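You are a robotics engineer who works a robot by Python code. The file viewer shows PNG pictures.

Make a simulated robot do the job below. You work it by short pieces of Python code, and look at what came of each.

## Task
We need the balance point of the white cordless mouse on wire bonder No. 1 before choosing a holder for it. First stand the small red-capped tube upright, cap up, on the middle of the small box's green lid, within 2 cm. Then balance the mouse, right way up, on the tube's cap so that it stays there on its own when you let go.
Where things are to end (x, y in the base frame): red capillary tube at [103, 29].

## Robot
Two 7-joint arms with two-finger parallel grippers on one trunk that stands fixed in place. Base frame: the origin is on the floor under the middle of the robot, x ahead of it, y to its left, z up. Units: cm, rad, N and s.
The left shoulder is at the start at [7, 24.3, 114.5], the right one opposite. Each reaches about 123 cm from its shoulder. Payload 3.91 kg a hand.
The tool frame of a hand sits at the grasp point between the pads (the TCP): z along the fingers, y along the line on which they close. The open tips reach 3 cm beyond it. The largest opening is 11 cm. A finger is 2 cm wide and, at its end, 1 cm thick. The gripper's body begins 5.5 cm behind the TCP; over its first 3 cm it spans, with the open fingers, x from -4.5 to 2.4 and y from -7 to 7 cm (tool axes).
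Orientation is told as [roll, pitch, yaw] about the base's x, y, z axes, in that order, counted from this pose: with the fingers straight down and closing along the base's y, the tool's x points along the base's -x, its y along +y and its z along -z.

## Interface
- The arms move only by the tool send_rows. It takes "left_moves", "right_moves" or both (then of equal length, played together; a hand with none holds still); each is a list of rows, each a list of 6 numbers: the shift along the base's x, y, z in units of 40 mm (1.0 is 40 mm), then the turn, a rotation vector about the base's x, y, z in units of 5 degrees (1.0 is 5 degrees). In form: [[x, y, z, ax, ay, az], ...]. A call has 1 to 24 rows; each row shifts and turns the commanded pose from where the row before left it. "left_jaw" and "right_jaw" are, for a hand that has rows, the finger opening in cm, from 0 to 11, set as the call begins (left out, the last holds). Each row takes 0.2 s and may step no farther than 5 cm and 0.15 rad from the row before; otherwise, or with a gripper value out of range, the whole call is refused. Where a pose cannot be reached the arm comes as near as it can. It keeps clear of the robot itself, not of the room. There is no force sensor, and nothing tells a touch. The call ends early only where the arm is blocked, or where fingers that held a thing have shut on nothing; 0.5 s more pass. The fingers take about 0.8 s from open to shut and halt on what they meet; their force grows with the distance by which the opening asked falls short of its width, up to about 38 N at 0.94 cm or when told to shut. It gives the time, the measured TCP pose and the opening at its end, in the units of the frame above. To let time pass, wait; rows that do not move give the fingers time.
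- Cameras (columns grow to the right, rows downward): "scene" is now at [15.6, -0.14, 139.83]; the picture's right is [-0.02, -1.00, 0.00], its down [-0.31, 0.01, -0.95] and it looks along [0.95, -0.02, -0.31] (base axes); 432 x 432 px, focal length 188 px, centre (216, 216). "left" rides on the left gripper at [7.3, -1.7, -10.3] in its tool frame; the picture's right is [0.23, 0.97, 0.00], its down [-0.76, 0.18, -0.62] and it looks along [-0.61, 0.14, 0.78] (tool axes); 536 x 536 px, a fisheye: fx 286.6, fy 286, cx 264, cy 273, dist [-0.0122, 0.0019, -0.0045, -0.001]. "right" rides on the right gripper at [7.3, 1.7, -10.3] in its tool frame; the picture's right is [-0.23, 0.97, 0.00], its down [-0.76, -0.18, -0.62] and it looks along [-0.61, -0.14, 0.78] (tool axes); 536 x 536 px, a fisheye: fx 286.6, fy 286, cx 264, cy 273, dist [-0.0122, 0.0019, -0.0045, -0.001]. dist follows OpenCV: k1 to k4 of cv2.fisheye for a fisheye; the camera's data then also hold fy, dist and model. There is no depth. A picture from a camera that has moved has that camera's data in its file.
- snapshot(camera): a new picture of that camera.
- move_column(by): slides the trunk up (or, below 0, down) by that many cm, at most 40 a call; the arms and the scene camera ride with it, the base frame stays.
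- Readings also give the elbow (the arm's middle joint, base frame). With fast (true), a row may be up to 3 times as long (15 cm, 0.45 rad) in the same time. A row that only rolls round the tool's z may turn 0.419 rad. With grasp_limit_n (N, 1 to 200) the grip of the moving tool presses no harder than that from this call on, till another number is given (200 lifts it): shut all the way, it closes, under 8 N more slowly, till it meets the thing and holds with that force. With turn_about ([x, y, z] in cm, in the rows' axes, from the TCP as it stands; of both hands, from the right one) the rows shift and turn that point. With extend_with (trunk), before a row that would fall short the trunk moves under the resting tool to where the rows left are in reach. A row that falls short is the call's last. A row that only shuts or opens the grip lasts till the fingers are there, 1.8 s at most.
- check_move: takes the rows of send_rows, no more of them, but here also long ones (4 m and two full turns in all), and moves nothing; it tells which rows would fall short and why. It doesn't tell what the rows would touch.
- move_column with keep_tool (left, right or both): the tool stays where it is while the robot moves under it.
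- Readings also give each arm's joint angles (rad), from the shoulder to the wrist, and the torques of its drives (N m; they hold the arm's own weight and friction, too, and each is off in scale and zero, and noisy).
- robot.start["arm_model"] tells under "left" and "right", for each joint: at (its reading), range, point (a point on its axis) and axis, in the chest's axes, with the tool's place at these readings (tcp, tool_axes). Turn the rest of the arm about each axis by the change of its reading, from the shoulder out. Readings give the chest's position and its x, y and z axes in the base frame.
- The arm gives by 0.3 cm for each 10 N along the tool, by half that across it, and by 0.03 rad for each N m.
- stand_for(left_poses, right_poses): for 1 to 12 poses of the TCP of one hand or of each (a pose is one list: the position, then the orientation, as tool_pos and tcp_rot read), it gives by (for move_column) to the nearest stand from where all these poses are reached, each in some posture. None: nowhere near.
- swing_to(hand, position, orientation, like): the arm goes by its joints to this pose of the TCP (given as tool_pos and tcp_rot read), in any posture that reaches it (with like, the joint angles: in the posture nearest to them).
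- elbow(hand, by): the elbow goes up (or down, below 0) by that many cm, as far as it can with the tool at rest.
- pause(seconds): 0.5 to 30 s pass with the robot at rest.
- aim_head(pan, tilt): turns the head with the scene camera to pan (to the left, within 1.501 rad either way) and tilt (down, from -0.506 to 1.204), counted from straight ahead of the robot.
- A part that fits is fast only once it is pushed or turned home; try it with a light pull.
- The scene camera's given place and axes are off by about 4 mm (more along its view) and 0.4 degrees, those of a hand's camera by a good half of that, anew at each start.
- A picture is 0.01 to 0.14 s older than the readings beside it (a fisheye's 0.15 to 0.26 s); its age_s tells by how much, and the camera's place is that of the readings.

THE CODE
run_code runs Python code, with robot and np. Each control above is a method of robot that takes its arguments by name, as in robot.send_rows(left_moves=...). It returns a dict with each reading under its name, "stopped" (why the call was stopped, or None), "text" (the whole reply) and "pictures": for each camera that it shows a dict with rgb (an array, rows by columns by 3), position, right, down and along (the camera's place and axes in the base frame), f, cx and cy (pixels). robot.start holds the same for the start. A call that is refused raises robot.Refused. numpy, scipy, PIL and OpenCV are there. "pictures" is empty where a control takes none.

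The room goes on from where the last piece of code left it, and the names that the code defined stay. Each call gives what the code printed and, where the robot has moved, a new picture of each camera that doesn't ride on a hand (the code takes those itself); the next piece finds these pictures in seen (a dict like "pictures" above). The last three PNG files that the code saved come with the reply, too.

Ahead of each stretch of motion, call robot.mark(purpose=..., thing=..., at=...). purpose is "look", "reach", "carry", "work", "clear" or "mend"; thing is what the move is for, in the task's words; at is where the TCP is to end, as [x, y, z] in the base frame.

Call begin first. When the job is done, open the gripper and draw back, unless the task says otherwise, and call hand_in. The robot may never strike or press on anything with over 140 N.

Request:
begin()

```text
The code runs in /workdir/runs/start0.
clock: 0.0
left_tool_pos: [60.44, 31.54, 132.4]
left_tcp_rot: [-0.001, 0.001, 0.0]
left_opening: 11.01
left_joint angles: [2.028, 1.025, -1.365, 1.948, 2.046, -2.012, 1.058]
left_joint torques: [29.53, -9.38, 20.5, -4.57, -0.31, -0.63, -0.02]
left_elbow: [34.7, 68.78, 129.13]
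right_tool_pos: [59.01, -25.29, 127.99]
right_tcp_rot: [0.001, 0.002, -0.001]
right_opening: 11.03
right_joint angles: [1.833, 0.946, -1.183, 2.047, 2.011, -2.011, 1.23]
right_joint torques: [23.48, -4.07, 16.9, -1.82, 0.15, 0.12, -0.08]
right_elbow: [39.74, -66.23, 124.74]
trunk travel left (down, up): [-59.0, 35.0]
chest position: [0.96, 0.16, 114.34]
chest axes: [[1.0, 0.0, -0.0081], [0.0, 1.0, -0.0003], [0.0081, 0.0003, 1.0]]
head pan, tilt: [-0.019, 0.302]
at 0 s; pictures: scene
```

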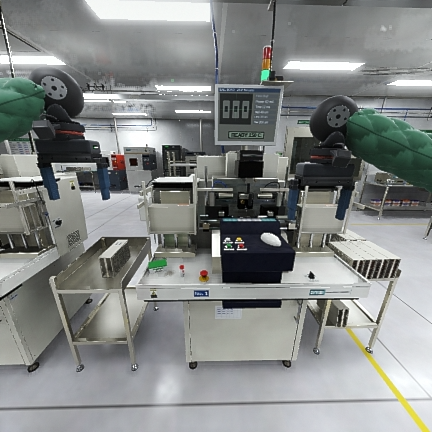

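```python
from PIL import Image
import cv2
print(robot.start.keys())
print(robot.start['text'])
print(robot.start['arm_model'])
def save(img,name,crop=None,scale=1):
    a=img
    if crop is not None:
        a=a[crop[1]:crop[3],crop[0]:crop[2]]
    im=Image.fromarray(np.ascontiguousarray(a))
    if scale!=1: im=im.resize((int(im.width*scale),int(im.height*scale)),Image.BICUBIC)
    im.save(name)
P0={}
for c in ['scene','left','right']:
    r=robot.snapshot(camera=c); P0[c]=r['pictures'][c]
    print(c,{k:v for k,v in P0[c].items() if k!='rgb'})
save(P0['scene']['rgb'],'s.png',(120,190,360,330),5)
save(P0['left']['rgb'],'l.png',None,2)
save(P0['right']['rgb'],'r.png',None,2)
```

```text
dict_keys(['stopped', 'text', 'clock', 'left_tool_pos', 'left_tcp_rot', 'left_opening', 'left_joint angles', 'left_joint torques', 'left_elbow', 'right_tool_pos', 'right_tcp_rot', 'right_opening', 'right_joint angles', 'right_joint torques', 'right_elbow', 'trunk travel left (down, up)', 'chest position', 'chest axes', 'head pan, tilt', 'pictures', 'arm_model'])
clock: 0.0
left_tool_pos: [60.44, 31.54, 132.4]
left_tcp_rot: [-0.001, 0.001, 0.0]
left_opening: 11.01
left_joint angles: [2.028, 1.025, -1.365, 1.948, 2.046, -2.012, 1.058]
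left_joint torques: [29.53, -9.38, 20.5, -4.57, -0.31, -0.63, -0.02]
left_elbow: [34.7, 68.78, 129.13]
right_tool_pos: [59.01, -25.29, 127.99]
right_tcp_rot: [0.001, 0.002, -0.001]
right_opening: 11.03
right_joint angles: [1.833, 0.946, -1.183, 2.047, 2.011, -2.011, 1.23]
right_joint torques: [23.48, -4.07, 16.9, -1.82, 0.15, 0.12, -0.08]
right_elbow: [39.74, -66.23, 124.74]
trunk travel left (down, up): [-59.0, 35.0]
chest position: [0.96, 0.16, 114.34]
chest axes: [[1.0, 0.0, -0.0081], [0.0, 1.0, -0.0003], [0.0081, 0.0003, 1.0]]
head pan, tilt: [-0.019, 0.302]
{'left': {'at': [2.02877, 1.02416, -1.36467, 1.94744, 2.04483, -2.01219, 1.05749], 'range': [[-1.15192, 2.96706], [-0.40143, 2.56563], [-2.56563, 2.56563], [0.03491, 2.51327], [-2.86234, 2.86234], [-2.00713, 2.00713], [-3.00197, 3.00197]], 'point': [[6.07, 15.55, 0.13], [6.07, 24.21, 0.13], [13.6, 38.07, 3.93], [33.61, 68.52, 14.85], [43.11, 58.19, 23.34], [57.99, 31.46, 38.05], [58.07, 31.47, 32.55]], 'axis': [[0.0, -1.0, -0.0003], [-0.4494, -0.0003, 0.8933], [-0.4643, -0.8542, -0.2339], [0.5961, -0.1061, -0.7959], [-0.4384, 0.7875, -0.4333], [-0.8706, -0.4918, -0.013], [-0.0146, -0.0005, 0.9999]], 'slides': [False, False, False, False, False, False, False], 'tcp': [58.27, 31.47, 19.05], 'tool_axes': [[-0.9999, -0.0008, -0.0146], [-0.0008, 1.0, 0.0004], [0.0146, 0.0005, -0.9999]]}, 'right': {'at': [1.8319, 0.94597, -1.18316, 2.0471, 2.00992, -2.01062, 1.23063], 'range': [[-1.15192, 2.96706], [-0.40143, 2.56563], [-2.56563, 2.56563], [0.03491, 2.51327], [-2.86234, 2.86234], [-2.00713, 2.00713], [-3.00197, 3.00197]], 'point': [[6.07, -15.63, 0.12], [6.07, -24.29, 0.12], [15.22, -37.45, 2.64], [38.88, -66.14, 10.61], [46.51, -54.27, 18.96], [56.54, -25.32, 33.56], [56.62, -25.32, 28.06]], 'axis': [[0.0, -1.0, -0.0003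], [0.2661, 0.0003, -0.964], [0.5639, -0.8111, 0.1554], [-0.5418, -0.2214, 0.8108], [0.2953, 0.853, 0.4303], [0.9426, -0.3337, 0.0145], [0.0154, -0.0002, -0.9999]], 'slides': [False, False, False, False, False, False, False], 'tcp': [56.83, -25.32, 14.57], 'tool_axes': [[-0.9999, 0.0, -0.0154], [0.0, 1.0, -0.0002], [0.0154, -0.0002, -0.9999]]}}
scene {'position': array([ 15.6 ,  -0.14, 139.83]), 'right': array([-1.930e-02, -9.998e-01,  5.000e-04]), 'down': array([-0.3058,  0.0054, -0.9521]), 'along': array([ 0.9519, -0.0185, -0.3059]), 'f': 187.8, 'cx': 216.0, 'cy': 216.0, 'age_s': 0.031}
left {'position': array([ 53.27,  29.81, 142.68]), 'right': array([-2.269e-01,  9.740e-01,  4.000e-04]), 'down': array([0.7623, 0.1773, 0.6225]), 'along': array([ 0.6062,  0.1415, -0.7826]), 'f': 286.6, 'cx': 264.0, 'cy': 273.0, 'fy': 286.0, 'dist': array([-0.0122,  0.0019, -0.0045, -0.001 ]), 'model': 'fisheye', 'age_s': 0.186}
right {'position': array([ 51.74, -23.55, 138.22]), 'right': array([2.266e-01, 9.739e-01, 6.000e-04]), 'down': array([ 0.7634, -0.178 ,  0.621 ]), 'along': array([ 0.6049, -0.1402, -0.7839]), 'f': 286.6, 'cx': 264.0, 'cy': 273.0, 'fy': 286.0, 'dist': array([-0.0122,  0.0019, -0.0045, -0.001 ]), 'model': 'fisheye', 'age_s': 0.214}
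at 0 s; pictures: s.png, l.png, r.png
```

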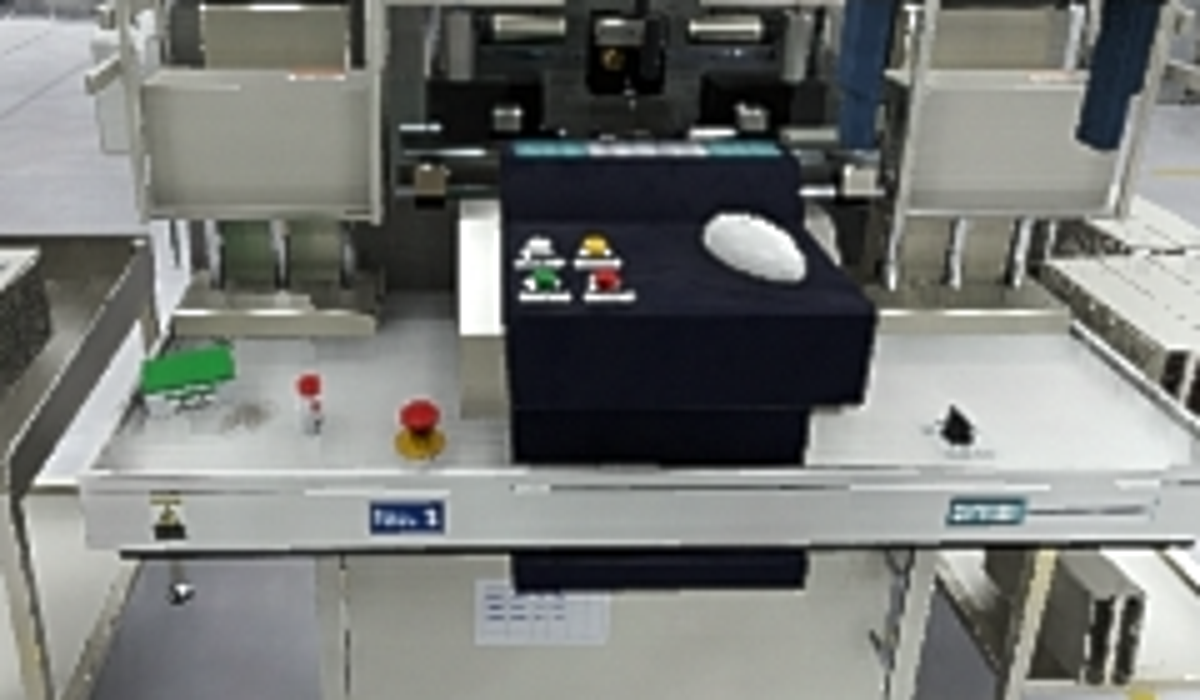

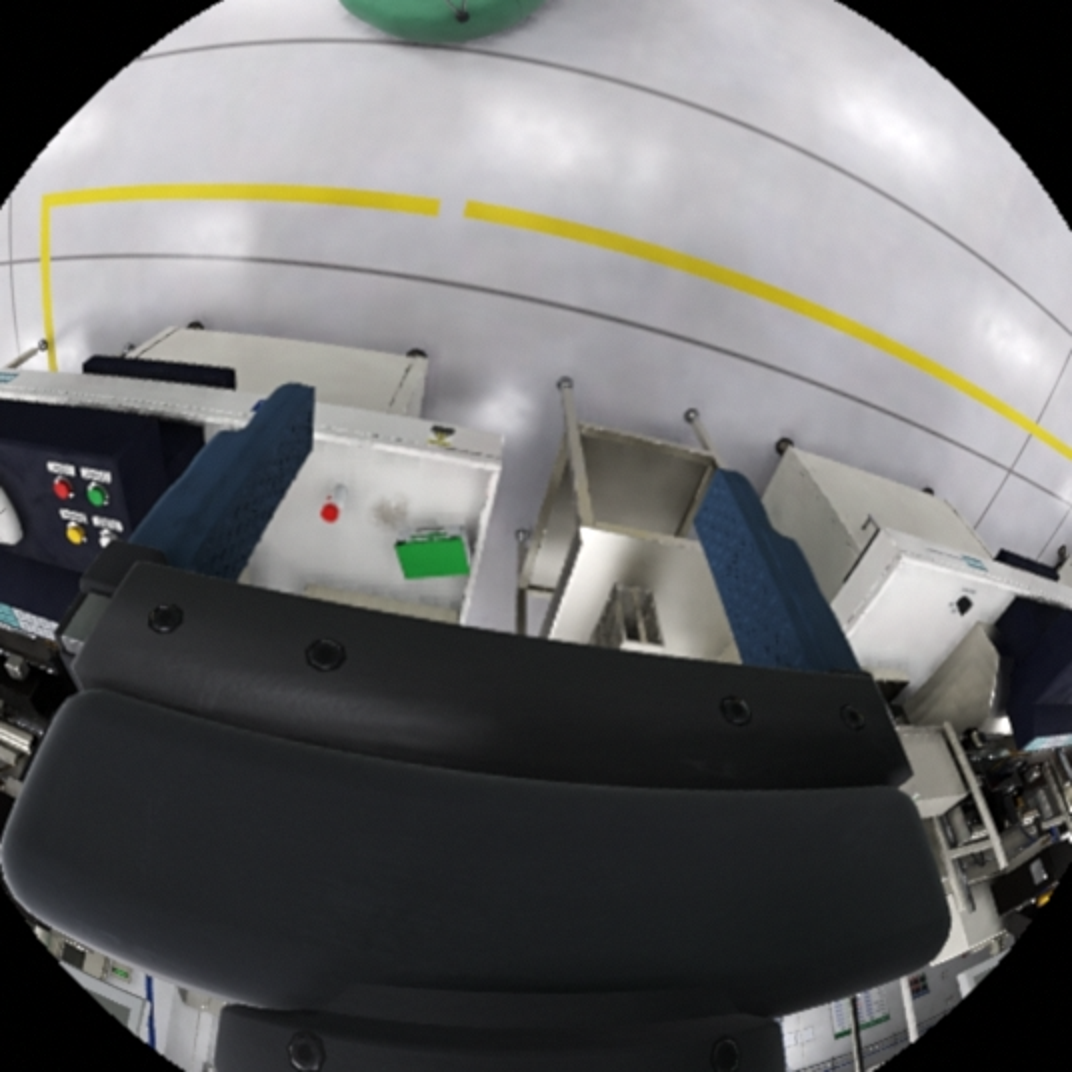

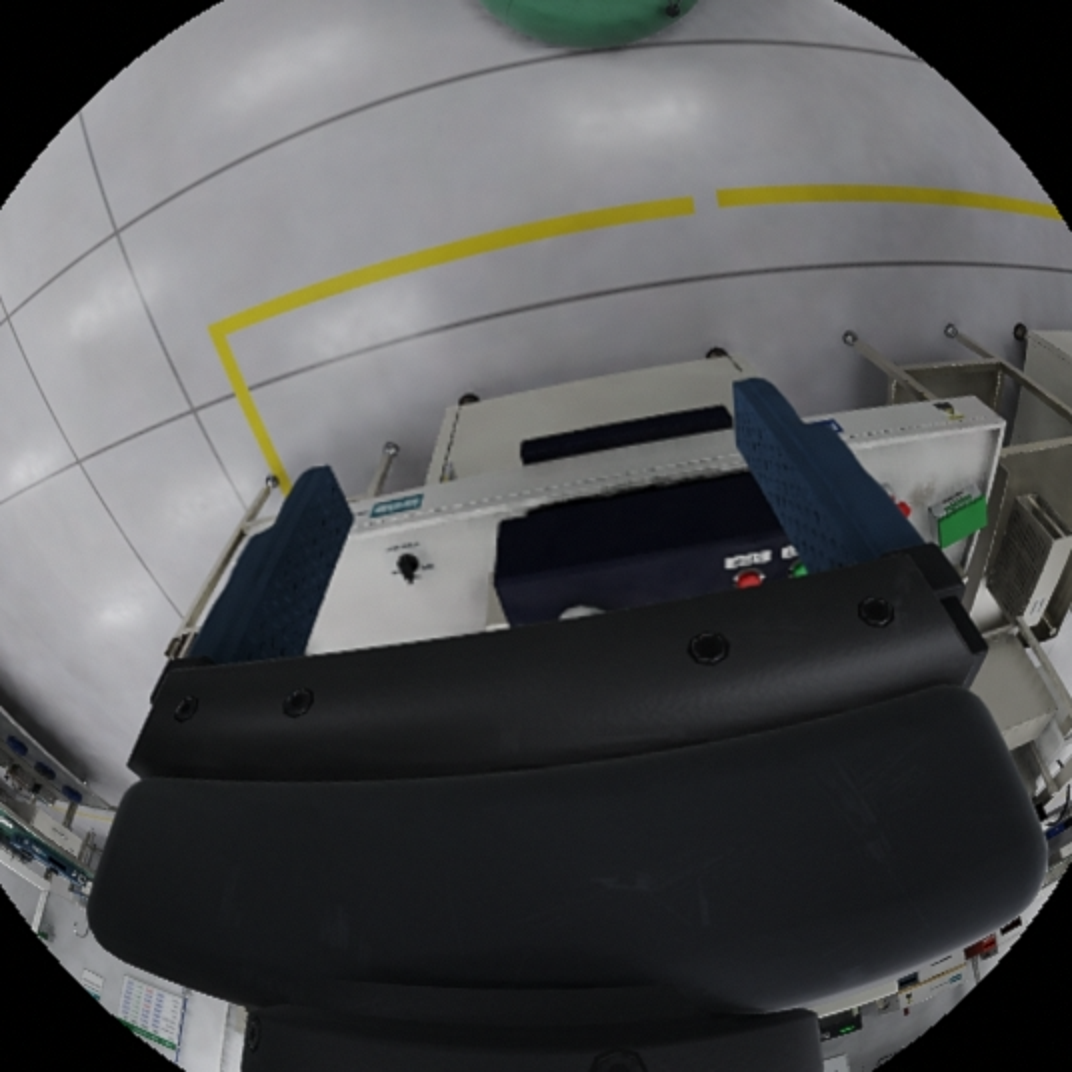

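```python
from scipy.spatial.transform import Rotation as Rot
from scipy.optimize import least_squares
def camR(p): return np.array([p['right'],p['down'],p['along']],float).T
def ray(p,u,v):
    x=(u-p['cx'])/p['f']; y=(v-p['cy'])/p.get('fy',p['f'])
    if p.get('model')=='fisheye':
        td=np.hypot(x,y); k=p['dist']; t=td
        for i in range(20):
            t=td/(1+k[0]*t**2+k[1]*t**4+k[2]*t**6+k[3]*t**8)
        d=np.array([np.sin(t)*x/max(td,1e-9),np.sin(t)*y/max(td,1e-9),np.cos(t)])
    else:
        d=np.array([x,y,1.]); d/=np.linalg.norm(d)
    d=camR(p)@d
    return np.array(p['position'],float),d/np.linalg.norm(d)
def proj(p,X):
    X=np.atleast_2d(np.array(X,float)); c=(X-np.array(p['position']))@camR(p)
    if p.get('model')=='fisheye':
        r=np.hypot(c[:,0],c[:,1]); t=np.arctan2(r,c[:,2]); k=p['dist']
        td=t*(1+k[0]*t**2+k[1]*t**4+k[2]*t**6+k[3]*t**8)
        x=td*c[:,0]/np.maximum(r,1e-9); y=td*c[:,1]/np.maximum(r,1e-9)
    else:
        x=c[:,0]/c[:,2]; y=c[:,1]/c[:,2]
    return np.c_[x*p['f']+p['cx'],y*p.get('fy',p['f'])+p['cy']]
def tri(obs):
    A=np.zeros((3,3)); b=np.zeros(3)
    for p,u,v in obs:
        o,d=ray(p,u,v); M=np.eye(3)-np.outer(d,d); A+=M; b+=M@o
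    X=np.linalg.solve(A,b)
    return X,[np.round(proj(p,X)[0]-[u,v],1) for p,u,v in obs]
def onz(p,u,v,z):
    o,d=ray(p,u,v); return o+d*(z-o[2])/d[2]
from PIL import ImageDraw
def zoom(p,name,crop,scale,step=10,pts=None,lines=None):
    a=p['rgb'] if isinstance(p,dict) else p
    im=Image.fromarray(np.ascontiguousarray(a[crop[1]:crop[3],crop[0]:crop[2]]).astype(np.uint8))
    im=im.resize((im.width*scale,im.height*scale),Image.BICUBIC)
    d=ImageDraw.Draw(im)
    T=lambda u,v:((u-crop[0]+.5)*scale,(v-crop[1]+.5)*scale)
    if step:
        for u in range(-(-crop[0]//step)*step,crop[2],step):
            x=T(u,0)[0]; d.line([(x,0),(x,8)],fill=(255,0,255)); d.text((x+2,8),str(u),fill=(255,0,255))
        for v in range(-(-crop[1]//step)*step,crop[3],step):
            y=T(0,v)[1]; d.line([(0,y),(8,y)],fill=(255,0,255)); d.text((10,y-5),str(v),fill=(255,0,255))
    if pts is not None:
        for u,v in pts:
            x,y=T(u,v); d.ellipse([x-1.5,y-1.5,x+1.5,y+1.5],fill=(0,255,255))
    if lines is not None:
        for L in lines:
            d.line([T(u,v) for u,v in L],fill=(255,128,0))
    if name: im.save(name)
    return im
zoom(P0['scene'],'s.png',(135,245,225,300),12,5)
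zoom(P0['left'],'l.png',(140,220,260,320),9)
zoom(P0['right'],'r.png',(420,210,520,300),10)
```

```text
at 0 s; pictures: s.png, l.png, r.png
```

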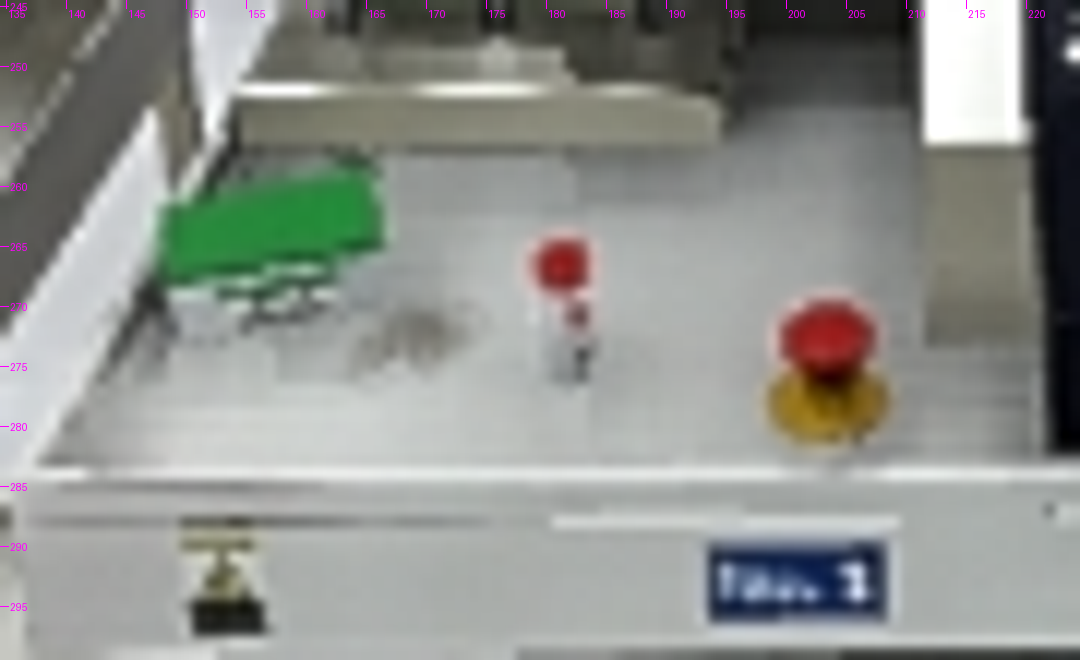

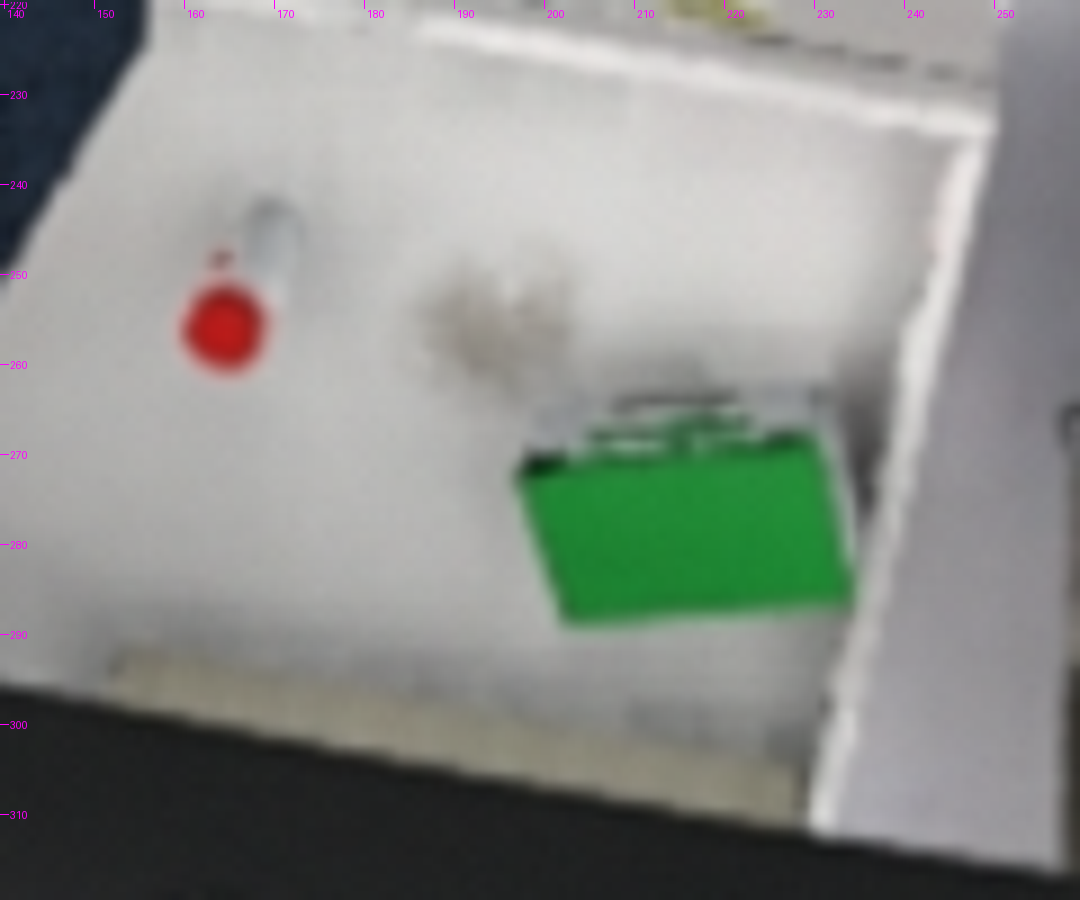

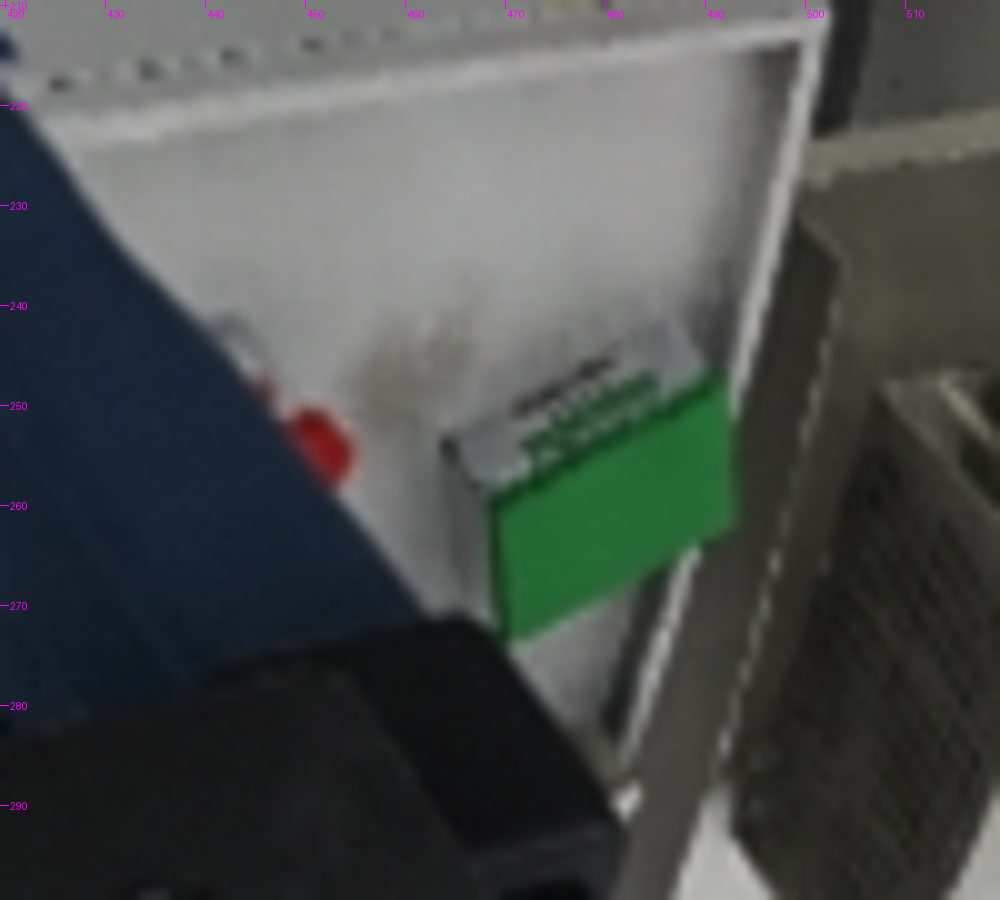

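```python
S,L,R=P0['scene'],P0['left'],P0['right']
np.set_printoptions(precision=2,suppress=True,linewidth=150)
print('cap',tri([(S,181.2,266.5),(L,164.5,256),(R,451,254.3)]))
print('tube base',tri([(S,182,275.3),(L,169.5,244.5),(R,442.5,243.5)]))
print('lid near right',tri([(S,166.3,264.8),(L,196.8,272.5),(R,469,260)]))
print('lid near left',tri([(S,148,268),(L,229.8,269),(R,491.5,247.5)]))
print('lid far left',tri([(S,148,261.8),(L,234.3,286.3),(R,493,262)]))
print('lid far right',tri([(S,165,258.5),(L,202.3,289.3),(R,470.3,274.3)]))
print('table corner',tri([(S,136.5,284),(L,249,233.5),(R,501,212.5)]))
zoom(S,'s.png',(210,205,310,285),10,5)
zoom(L,'l.png',(0,200,100,320),8)
zoom(R,'r.png',(240,230,420,320),6)
```

```text
cap (array([96.08, 15.  , 87.66]), [array([0.8, 0.7]), array([ 0.5, -0.4]), array([1.4, 1.3])])
tube base (array([95.94, 14.92, 82.77]), [array([0.6, 0.5]), array([ 0.3, -0.3]), array([1.2, 1. ])])
lid near right (array([100.88,  23.41,  85.84]), [array([1. , 0.4]), array([ 1. , -0.4]), array([1.2, 0.8])])
lid near left (array([98.1 , 31.72, 85.71]), [array([1.5, 0.6]), array([1.2, 0.3]), array([1.6, 0.4])])
lid far left (array([103.37,  33.63,  86.07]), [array([0.9, 0.6]), array([0.6, 0.4]), array([1.1, 0.3])])
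lid far right (array([106.31,  25.32,  86.12]), [array([1. , 0.7]), array([0.6, 0.1]), array([1.5, 0.8])])
table corner (array([88.15, 34.31, 83.76]), [array([0.8, 0.9]), array([0.1, 0.7]), array([1.3, 0.4])])
at 0 s; pictures: s.png, l.png, r.png
```

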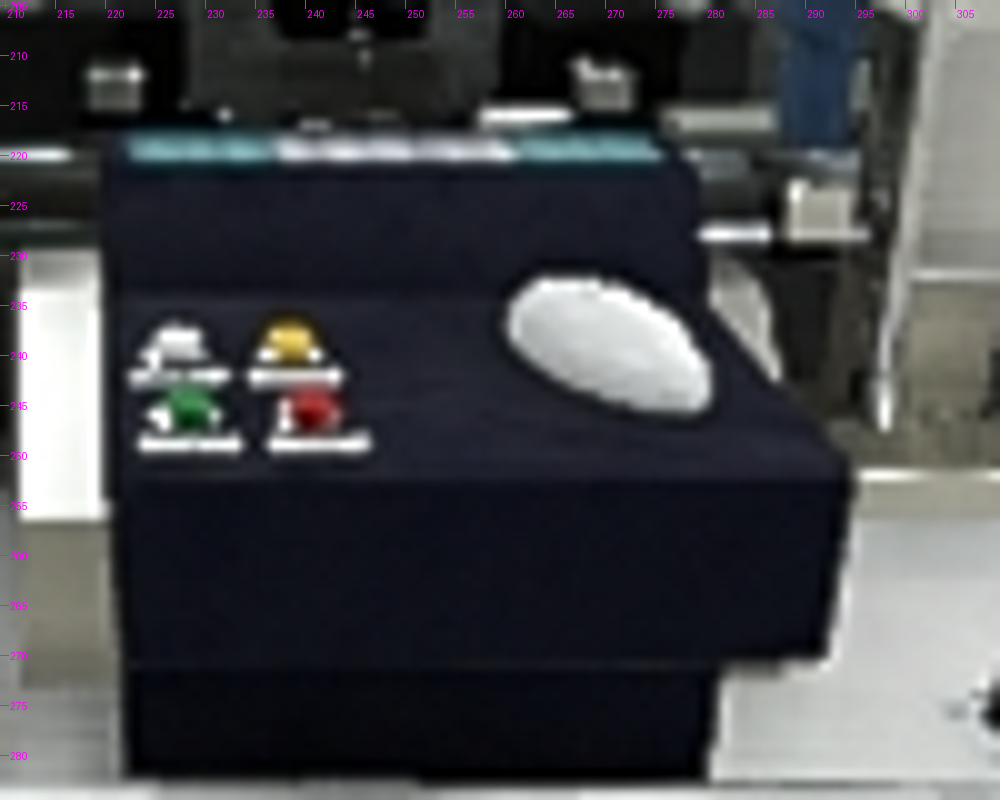

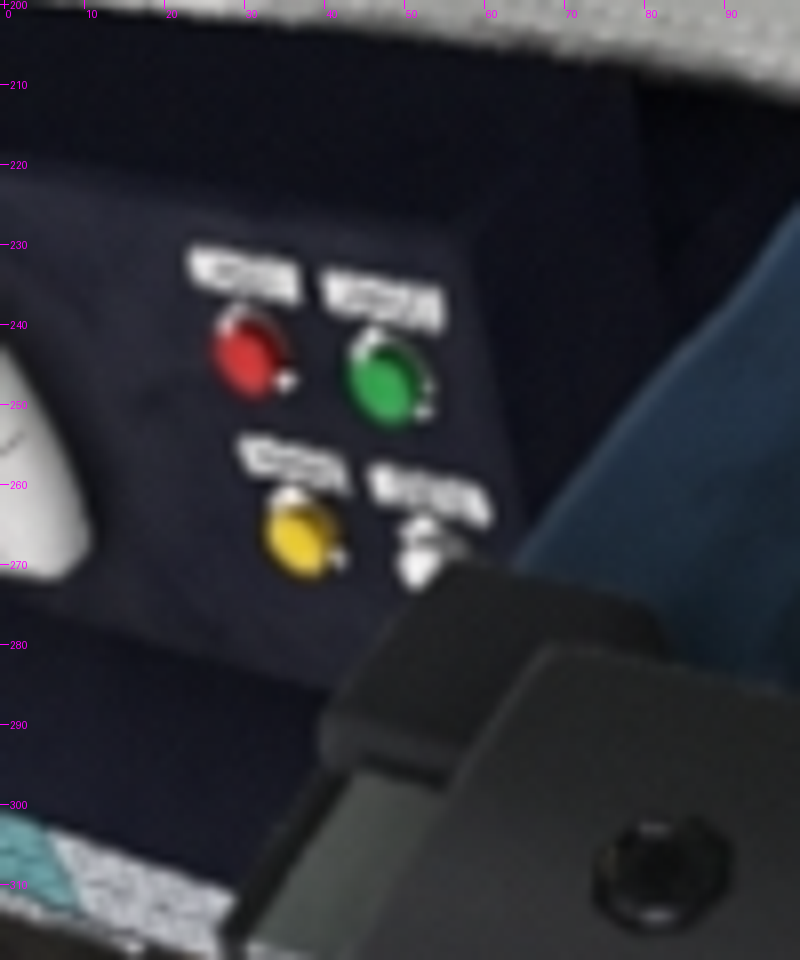

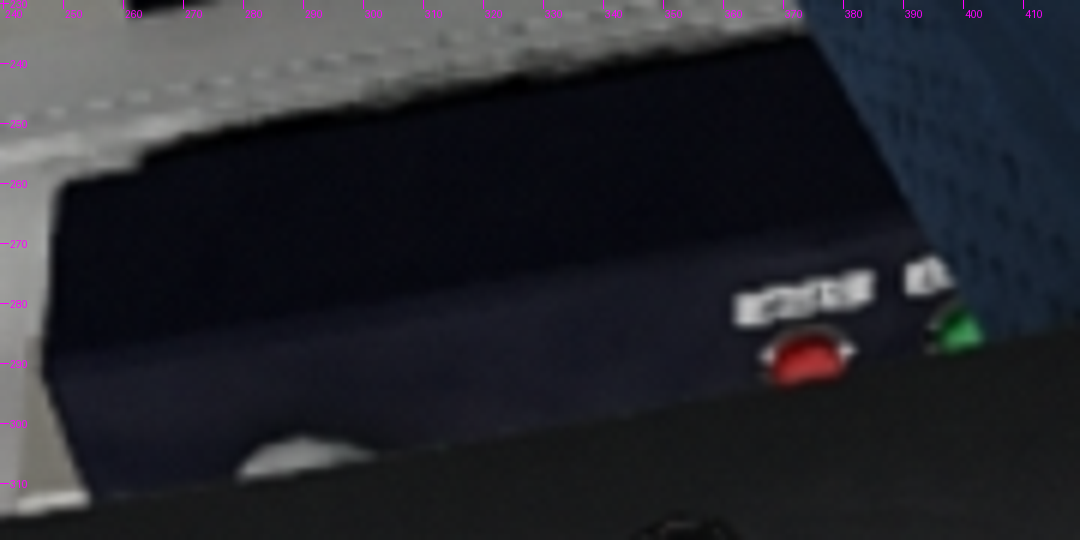

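```python
print('red btn',tri([(S,240.5,245),(L,30.3,244.3),(R,374,290.3)]))
print('green btn',tri([(S,228.5,245),(L,47.5,247.8),(R,399.5,286)]))
print('label red',tri([(S,241.3,248.7),(L,30,233.8),(R,373.5,279.3)]))
print('console near right',tri([(S,295,252.3),(R,246.5,291)]))
print('console near left',tri([(S,220,252.3),(L,57,229)]))
for z in (103,104,105,106):
    print(z,onz(S,270,239,z),onz(S,263,234,z),onz(S,278,245,z),onz(L,8,269,z),onz(R,288,303,z))
print('base bar top right',tri([(S,194.5,252.5),(L,150,297)]))
print('base bar bottom right',tri([(S,194.5,257),(L,152,291)]))
print('base bar bottom left',tri([(S,154.5,257),(L,229,304)]))
zoom(S,'s.png',(125,150,320,305),6,10)
zoom(L,'l.png',(0,280,180,536),4)
zoom(S,'r.png',(0,0,432,432),3,20)
```

```text
red btn (array([ 86.68, -12.04, 103.89]), [array([0.5, 0.6]), array([ 0.2, -0.7]), array([1.5, 1.9])])
green btn (array([ 86.93,  -7.09, 103.75]), [array([0.7, 0.7]), array([ 0.2, -0.1]), array([1.8, 1.4])])
label red (array([ 84.56, -12.05, 103.27]), [array([0.4, 0.6]), array([-0. , -0.3]), array([1.3, 1.5])])
console near right (array([ 82.32, -33.42, 102.78]), [array([0.6, 0.3]), array([1.3, 0.5])])
console near left (array([ 81.75,  -3.13, 103.72]), [array([ 0.3, -0.5]), array([ 0.8, -0.7])])
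103 [ 94.86 -26.76 103.  ] [100.73 -25.02 103.  ] [ 88.67 -28.43 103.  ] [ 97.13 -25.01 103.  ] [ 86.29 -27.32 103.  ]
104 [ 92.7  -26.04 104.  ] [ 98.42 -24.34 104.  ] [ 86.69 -27.66 104.  ] [ 96.02 -23.63 104.  ] [ 85.31 -27.21 104.  ]
105 [ 90.55 -25.32 105.  ] [ 96.11 -23.67 105.  ] [ 84.71 -26.89 105.  ] [ 94.91 -22.24 105.  ] [ 84.33 -27.11 105.  ]
106 [ 88.4 -24.6 106. ] [ 93.8  -22.99 106.  ] [ 82.72 -26.12 106.  ] [ 93.81 -20.86 106.  ] [ 83.34 -27.   106.  ]
base bar top right (array([112.43,  10.32,  86.74]), [array([ 0.1, -0.1]), array([ 0.1, -0.1])])
base bar bottom right (array([112.4 ,  10.29,  84.02]), [array([ 0.3, -0.4]), array([ 0.6, -0.6])])
base bar bottom left (array([111.56,  33.18,  84.56]), [array([ 0.1, -0.1]), array([ 0.2, -0.1])])
at 0 s; pictures: s.png, l.png, r.png
```

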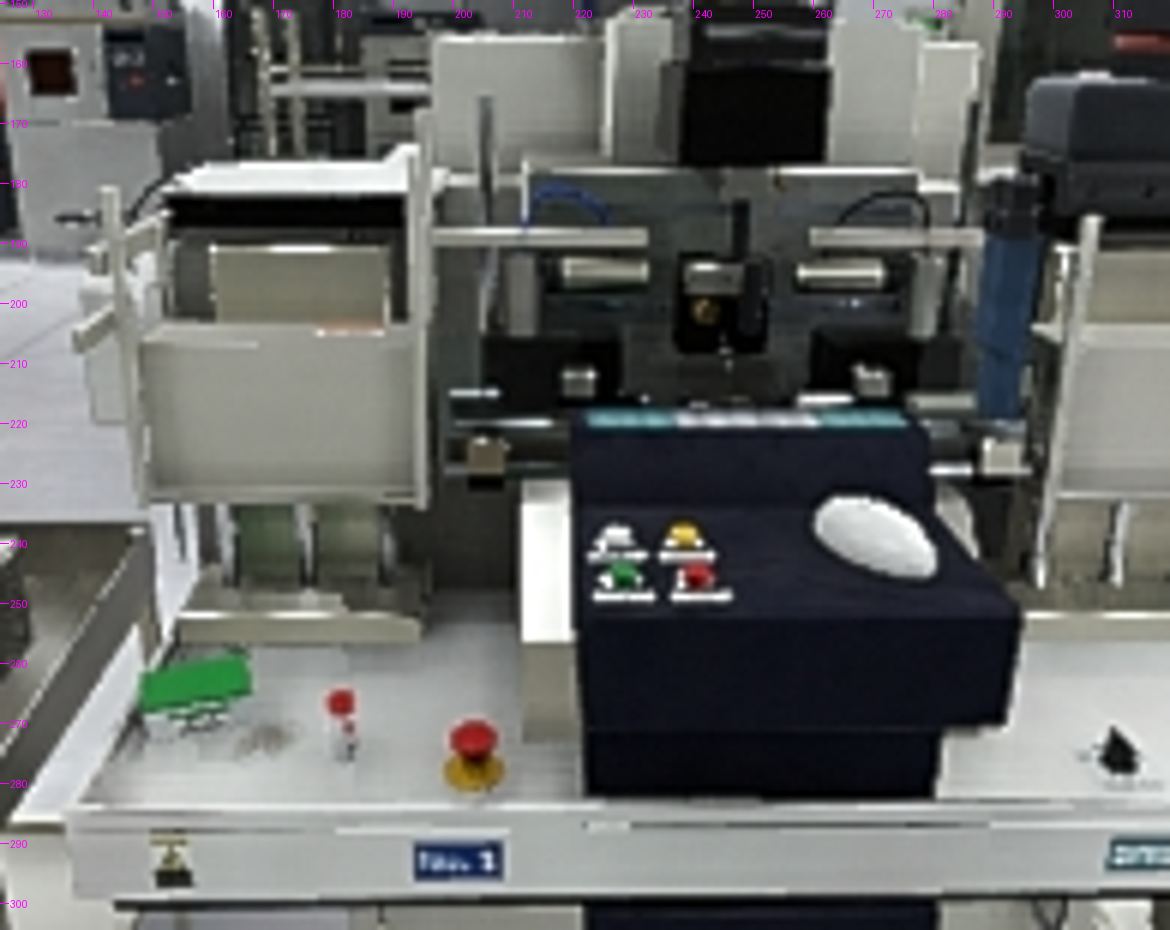

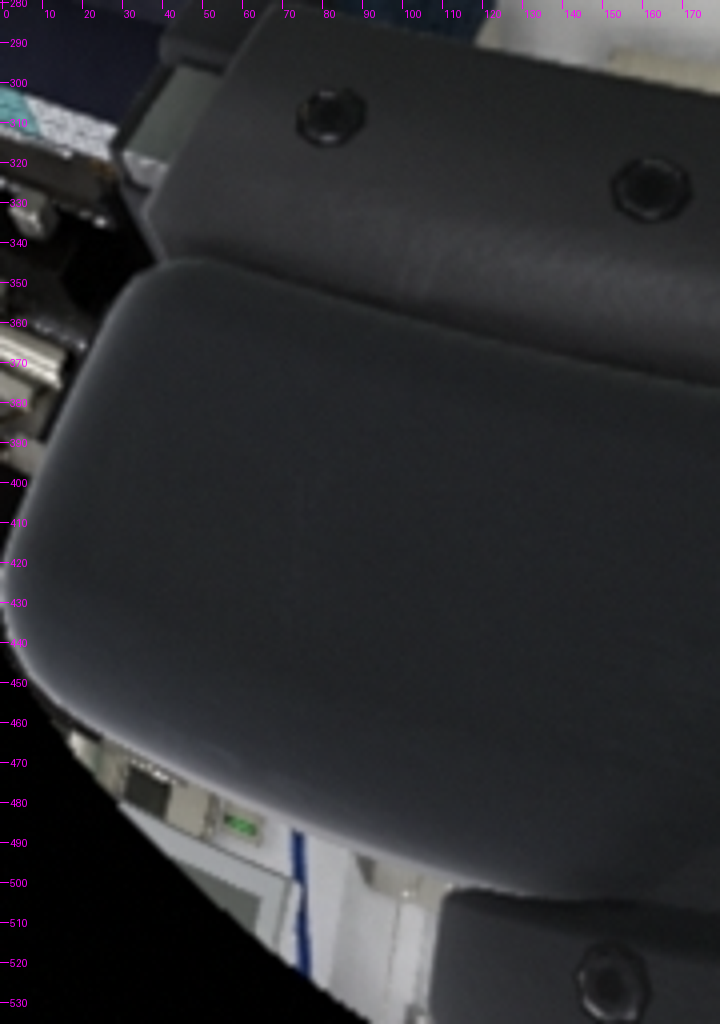

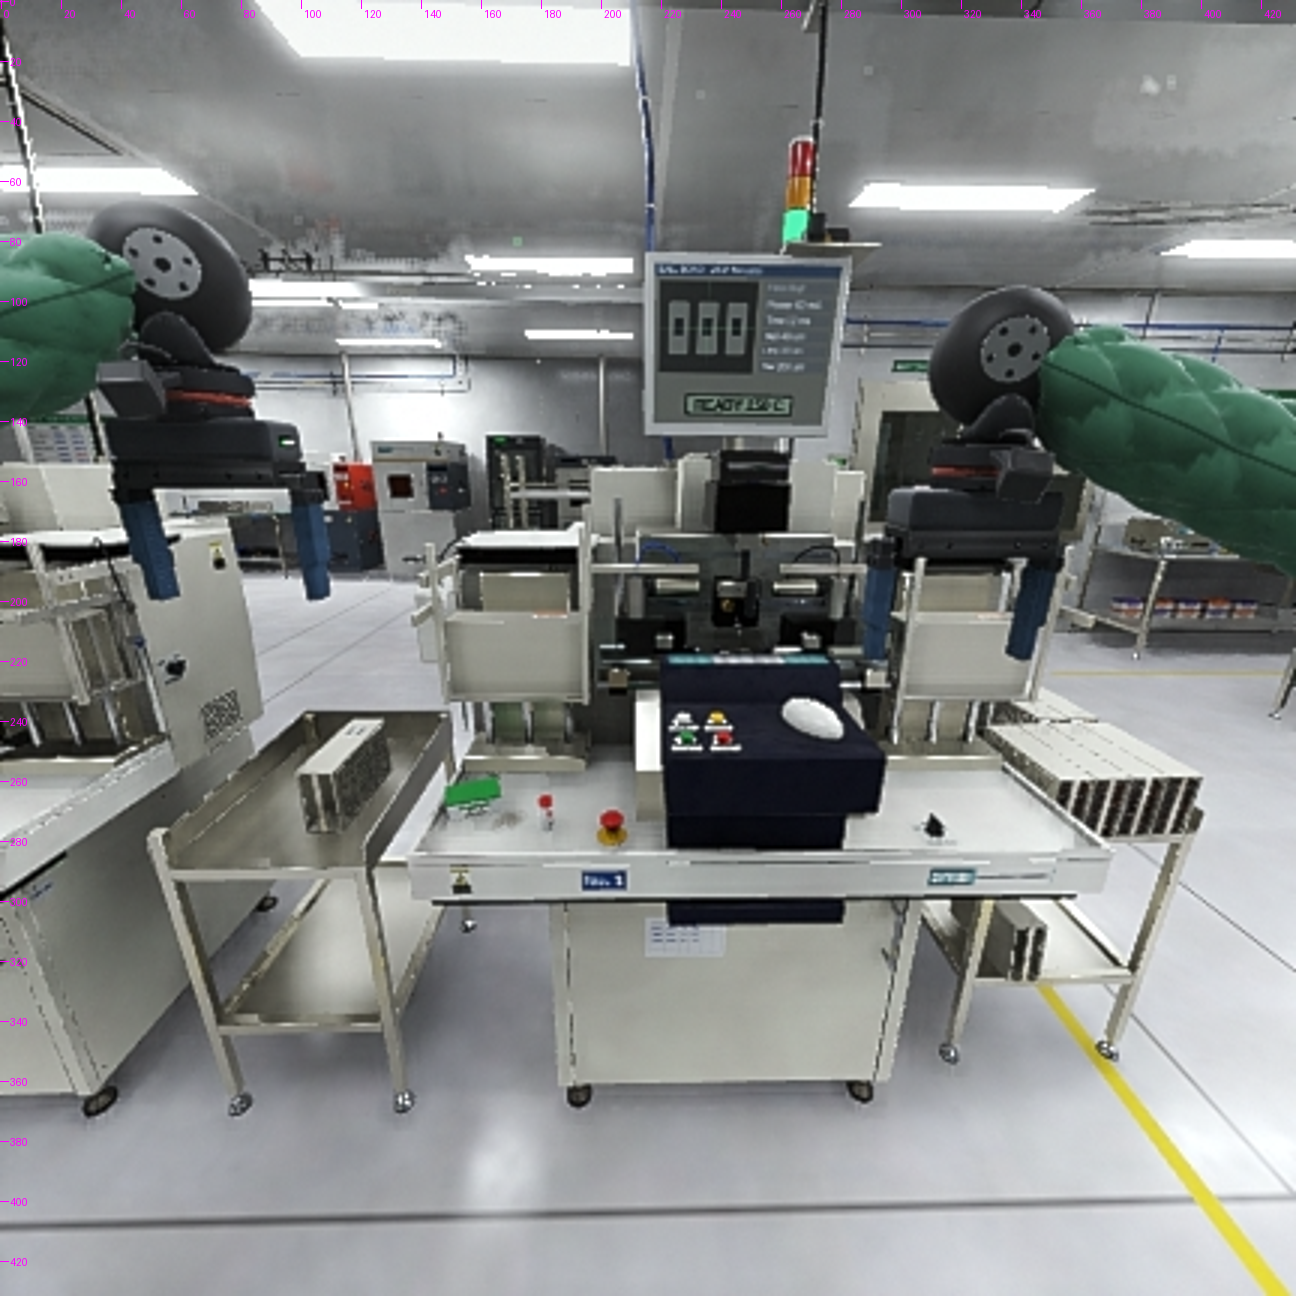

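```python
zoom(S,'s.png',(40,225,160,380),7,10)
zoom(L,'l.png',(240,180,390,340),7)
zoom(R,'r.png',(410,150,536,420),5)
```

```text
at 0 s; pictures: s.png, l.png, r.png
```

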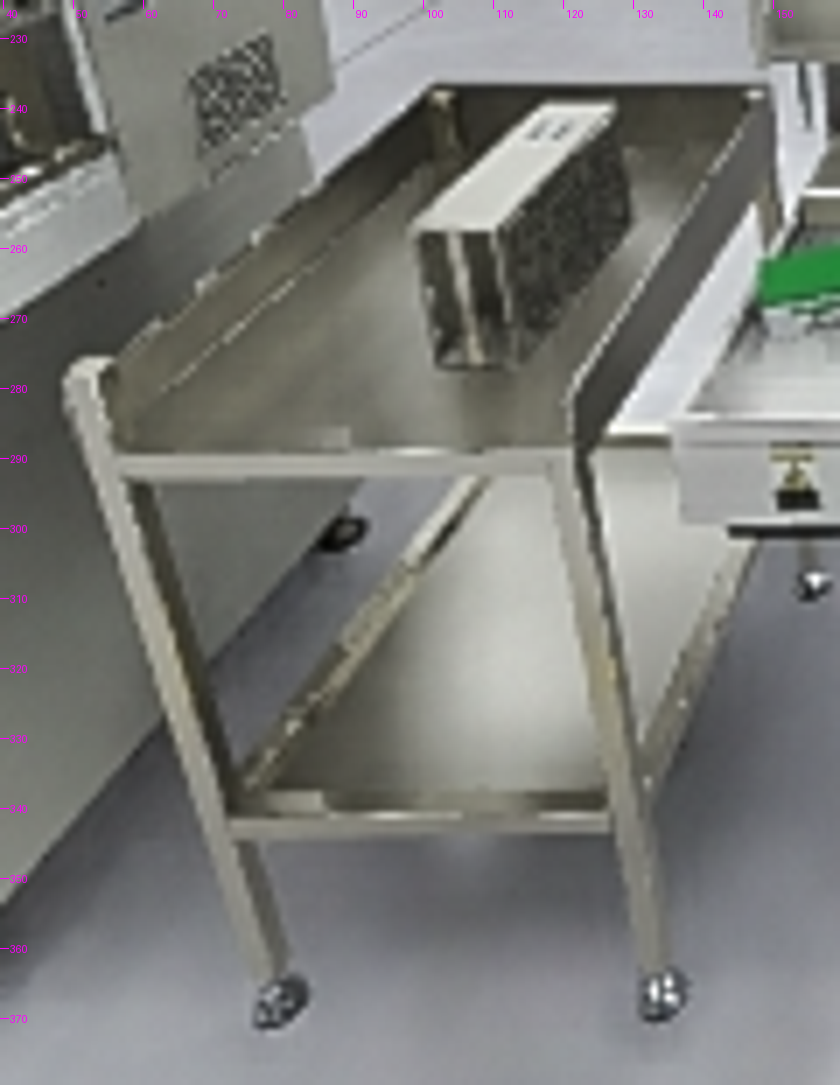

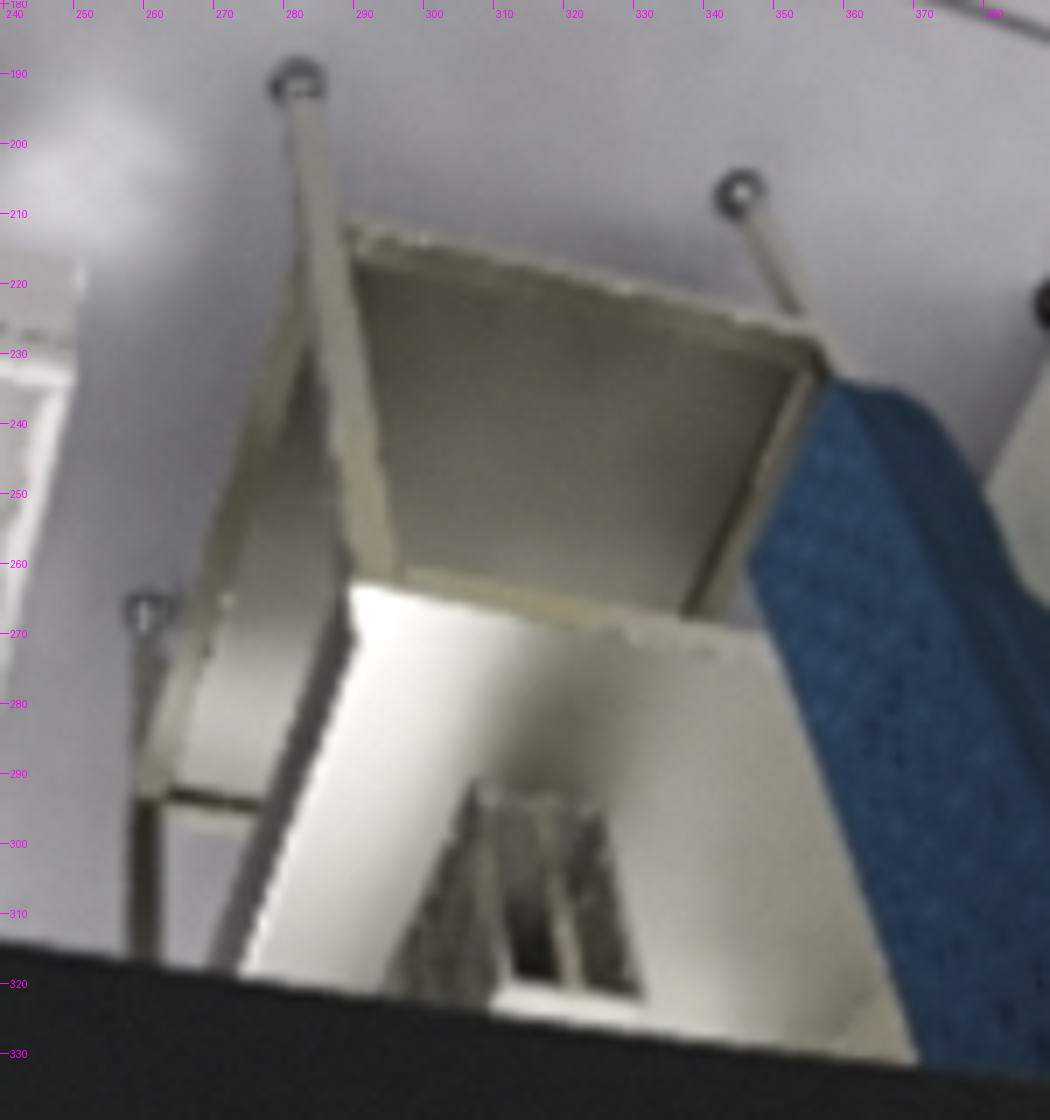

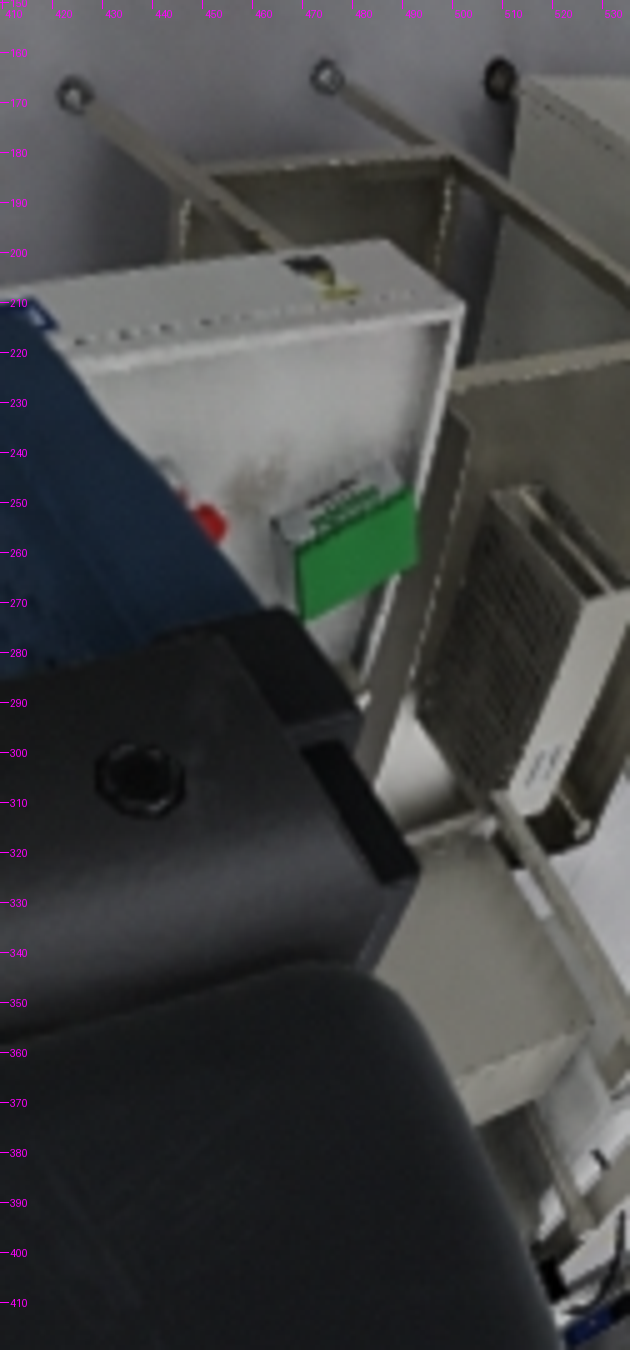

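```python
print('cart near right tray',tri([(S,121,289),(L,289.5,263)]))
print('cart wall top near',tri([(S,121,281),(L,290.5,271),(R,503,235)]))
print('mag top near right',tri([(S,110,257.5),(L,311,321),(R,526,270)]))
print('mag bottom near right',tri([(S,113,276.5),(L,307,291),(R,508,247)]))
print('lift bottom left',tri([(S,147.5,233),(R,507,311)]))
print('lift top left',tri([(S,146.5,206.5),(R,527.5,354)]))
print('cart left post top',onz(S,52,277,83))
R0=np.diag([-1.,1,-1])
def Rtool(rpy): return Rot.from_euler('xyz',rpy).as_matrix()@R0
def rpy_of(Rm): return Rot.from_matrix(Rm@R0.T).as_euler('xyz')
d=np.radians
for th,az,pos in [(45,-30,[96,15,87]),(45,-60,[102.6,28.7,91]),(10,-55,[101.5,30.5,90]),(0,-50,[101.5,30.5,90])]:
    rpy=[0,-d(90-th),d(az)]
    print(th,az,Rtool(rpy)[:,2],robot.stand_for(left_poses=[list(pos)+rpy])['text'])
for th,az,pos in [(90,30,[102.6,28.7,95]),(60,30,[102.6,28.7,95]),(60,45,[102.6,28.7,95]),(45,45,[102.6,28.7,95]),(45,60,[102.6,28.7,95]),(55,20,[91,-25,106])]:
    rpy=[0,-d(90-th),d(az)]
    print(th,az,Rtool(rpy)[:,2],robot.stand_for(right_poses=[list(pos)+rpy])['text'])
zoom(S,'s.png',(20,55,130,210),7,10)
zoom(S,'l.png',(275,90,385,230),7,10)
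```

```text
cart near right tray (array([103.7 ,  50.4 ,  69.53]), [array([ 1. , -0.6]), array([ 1.5, -0.8])])
cart wall top near (array([105.42,  50.63,  72.31]), [array([1.2, 1.2]), array([0.4, 0.9]), array([1.7, 0.5])])
mag top near right (array([116.69,  60.75,  81.13]), [array([1.6, 0.5]), array([ 1.5, -0.2]), array([1.1, 0.6])])
mag bottom near right (array([115.09,  60.18,  68.55]), [array([1.7, 1. ]), array([1.1, 0.1]), array([1.6, 0.9])])
lift bottom left (array([114.54,  36.46,  97.34]), [array([0.6, 1.3]), array([1.6, 1.9])])
lift top left (array([116.36,  36.06, 112.53]), [array([0.3, 1.1]), array([1.1, 1.7])])
cart left post top [95.86 78.92 83.  ]
45 -30 [ 0.61 -0.35 -0.71] by: 0.0
45 -60 [ 0.35 -0.61 -0.71] by: 0.0
10 -55 [ 0.56 -0.81 -0.17] by: -10.0
0 -50 [ 0.64 -0.77 -0.  ] by: -20.0
90 30 [ 0.  0. -1.] by: None
60 30 [ 0.43  0.25 -0.87] by: None
60 45 [ 0.35  0.35 -0.87] by: None
45 45 [ 0.5   0.5  -0.71] by: 0.0
45 60 [ 0.35  0.61 -0.71] by: 0.0
55 20 [ 0.54  0.2  -0.82] by: 0.0
at 0 s; pictures: scene, s.png, l.png
```

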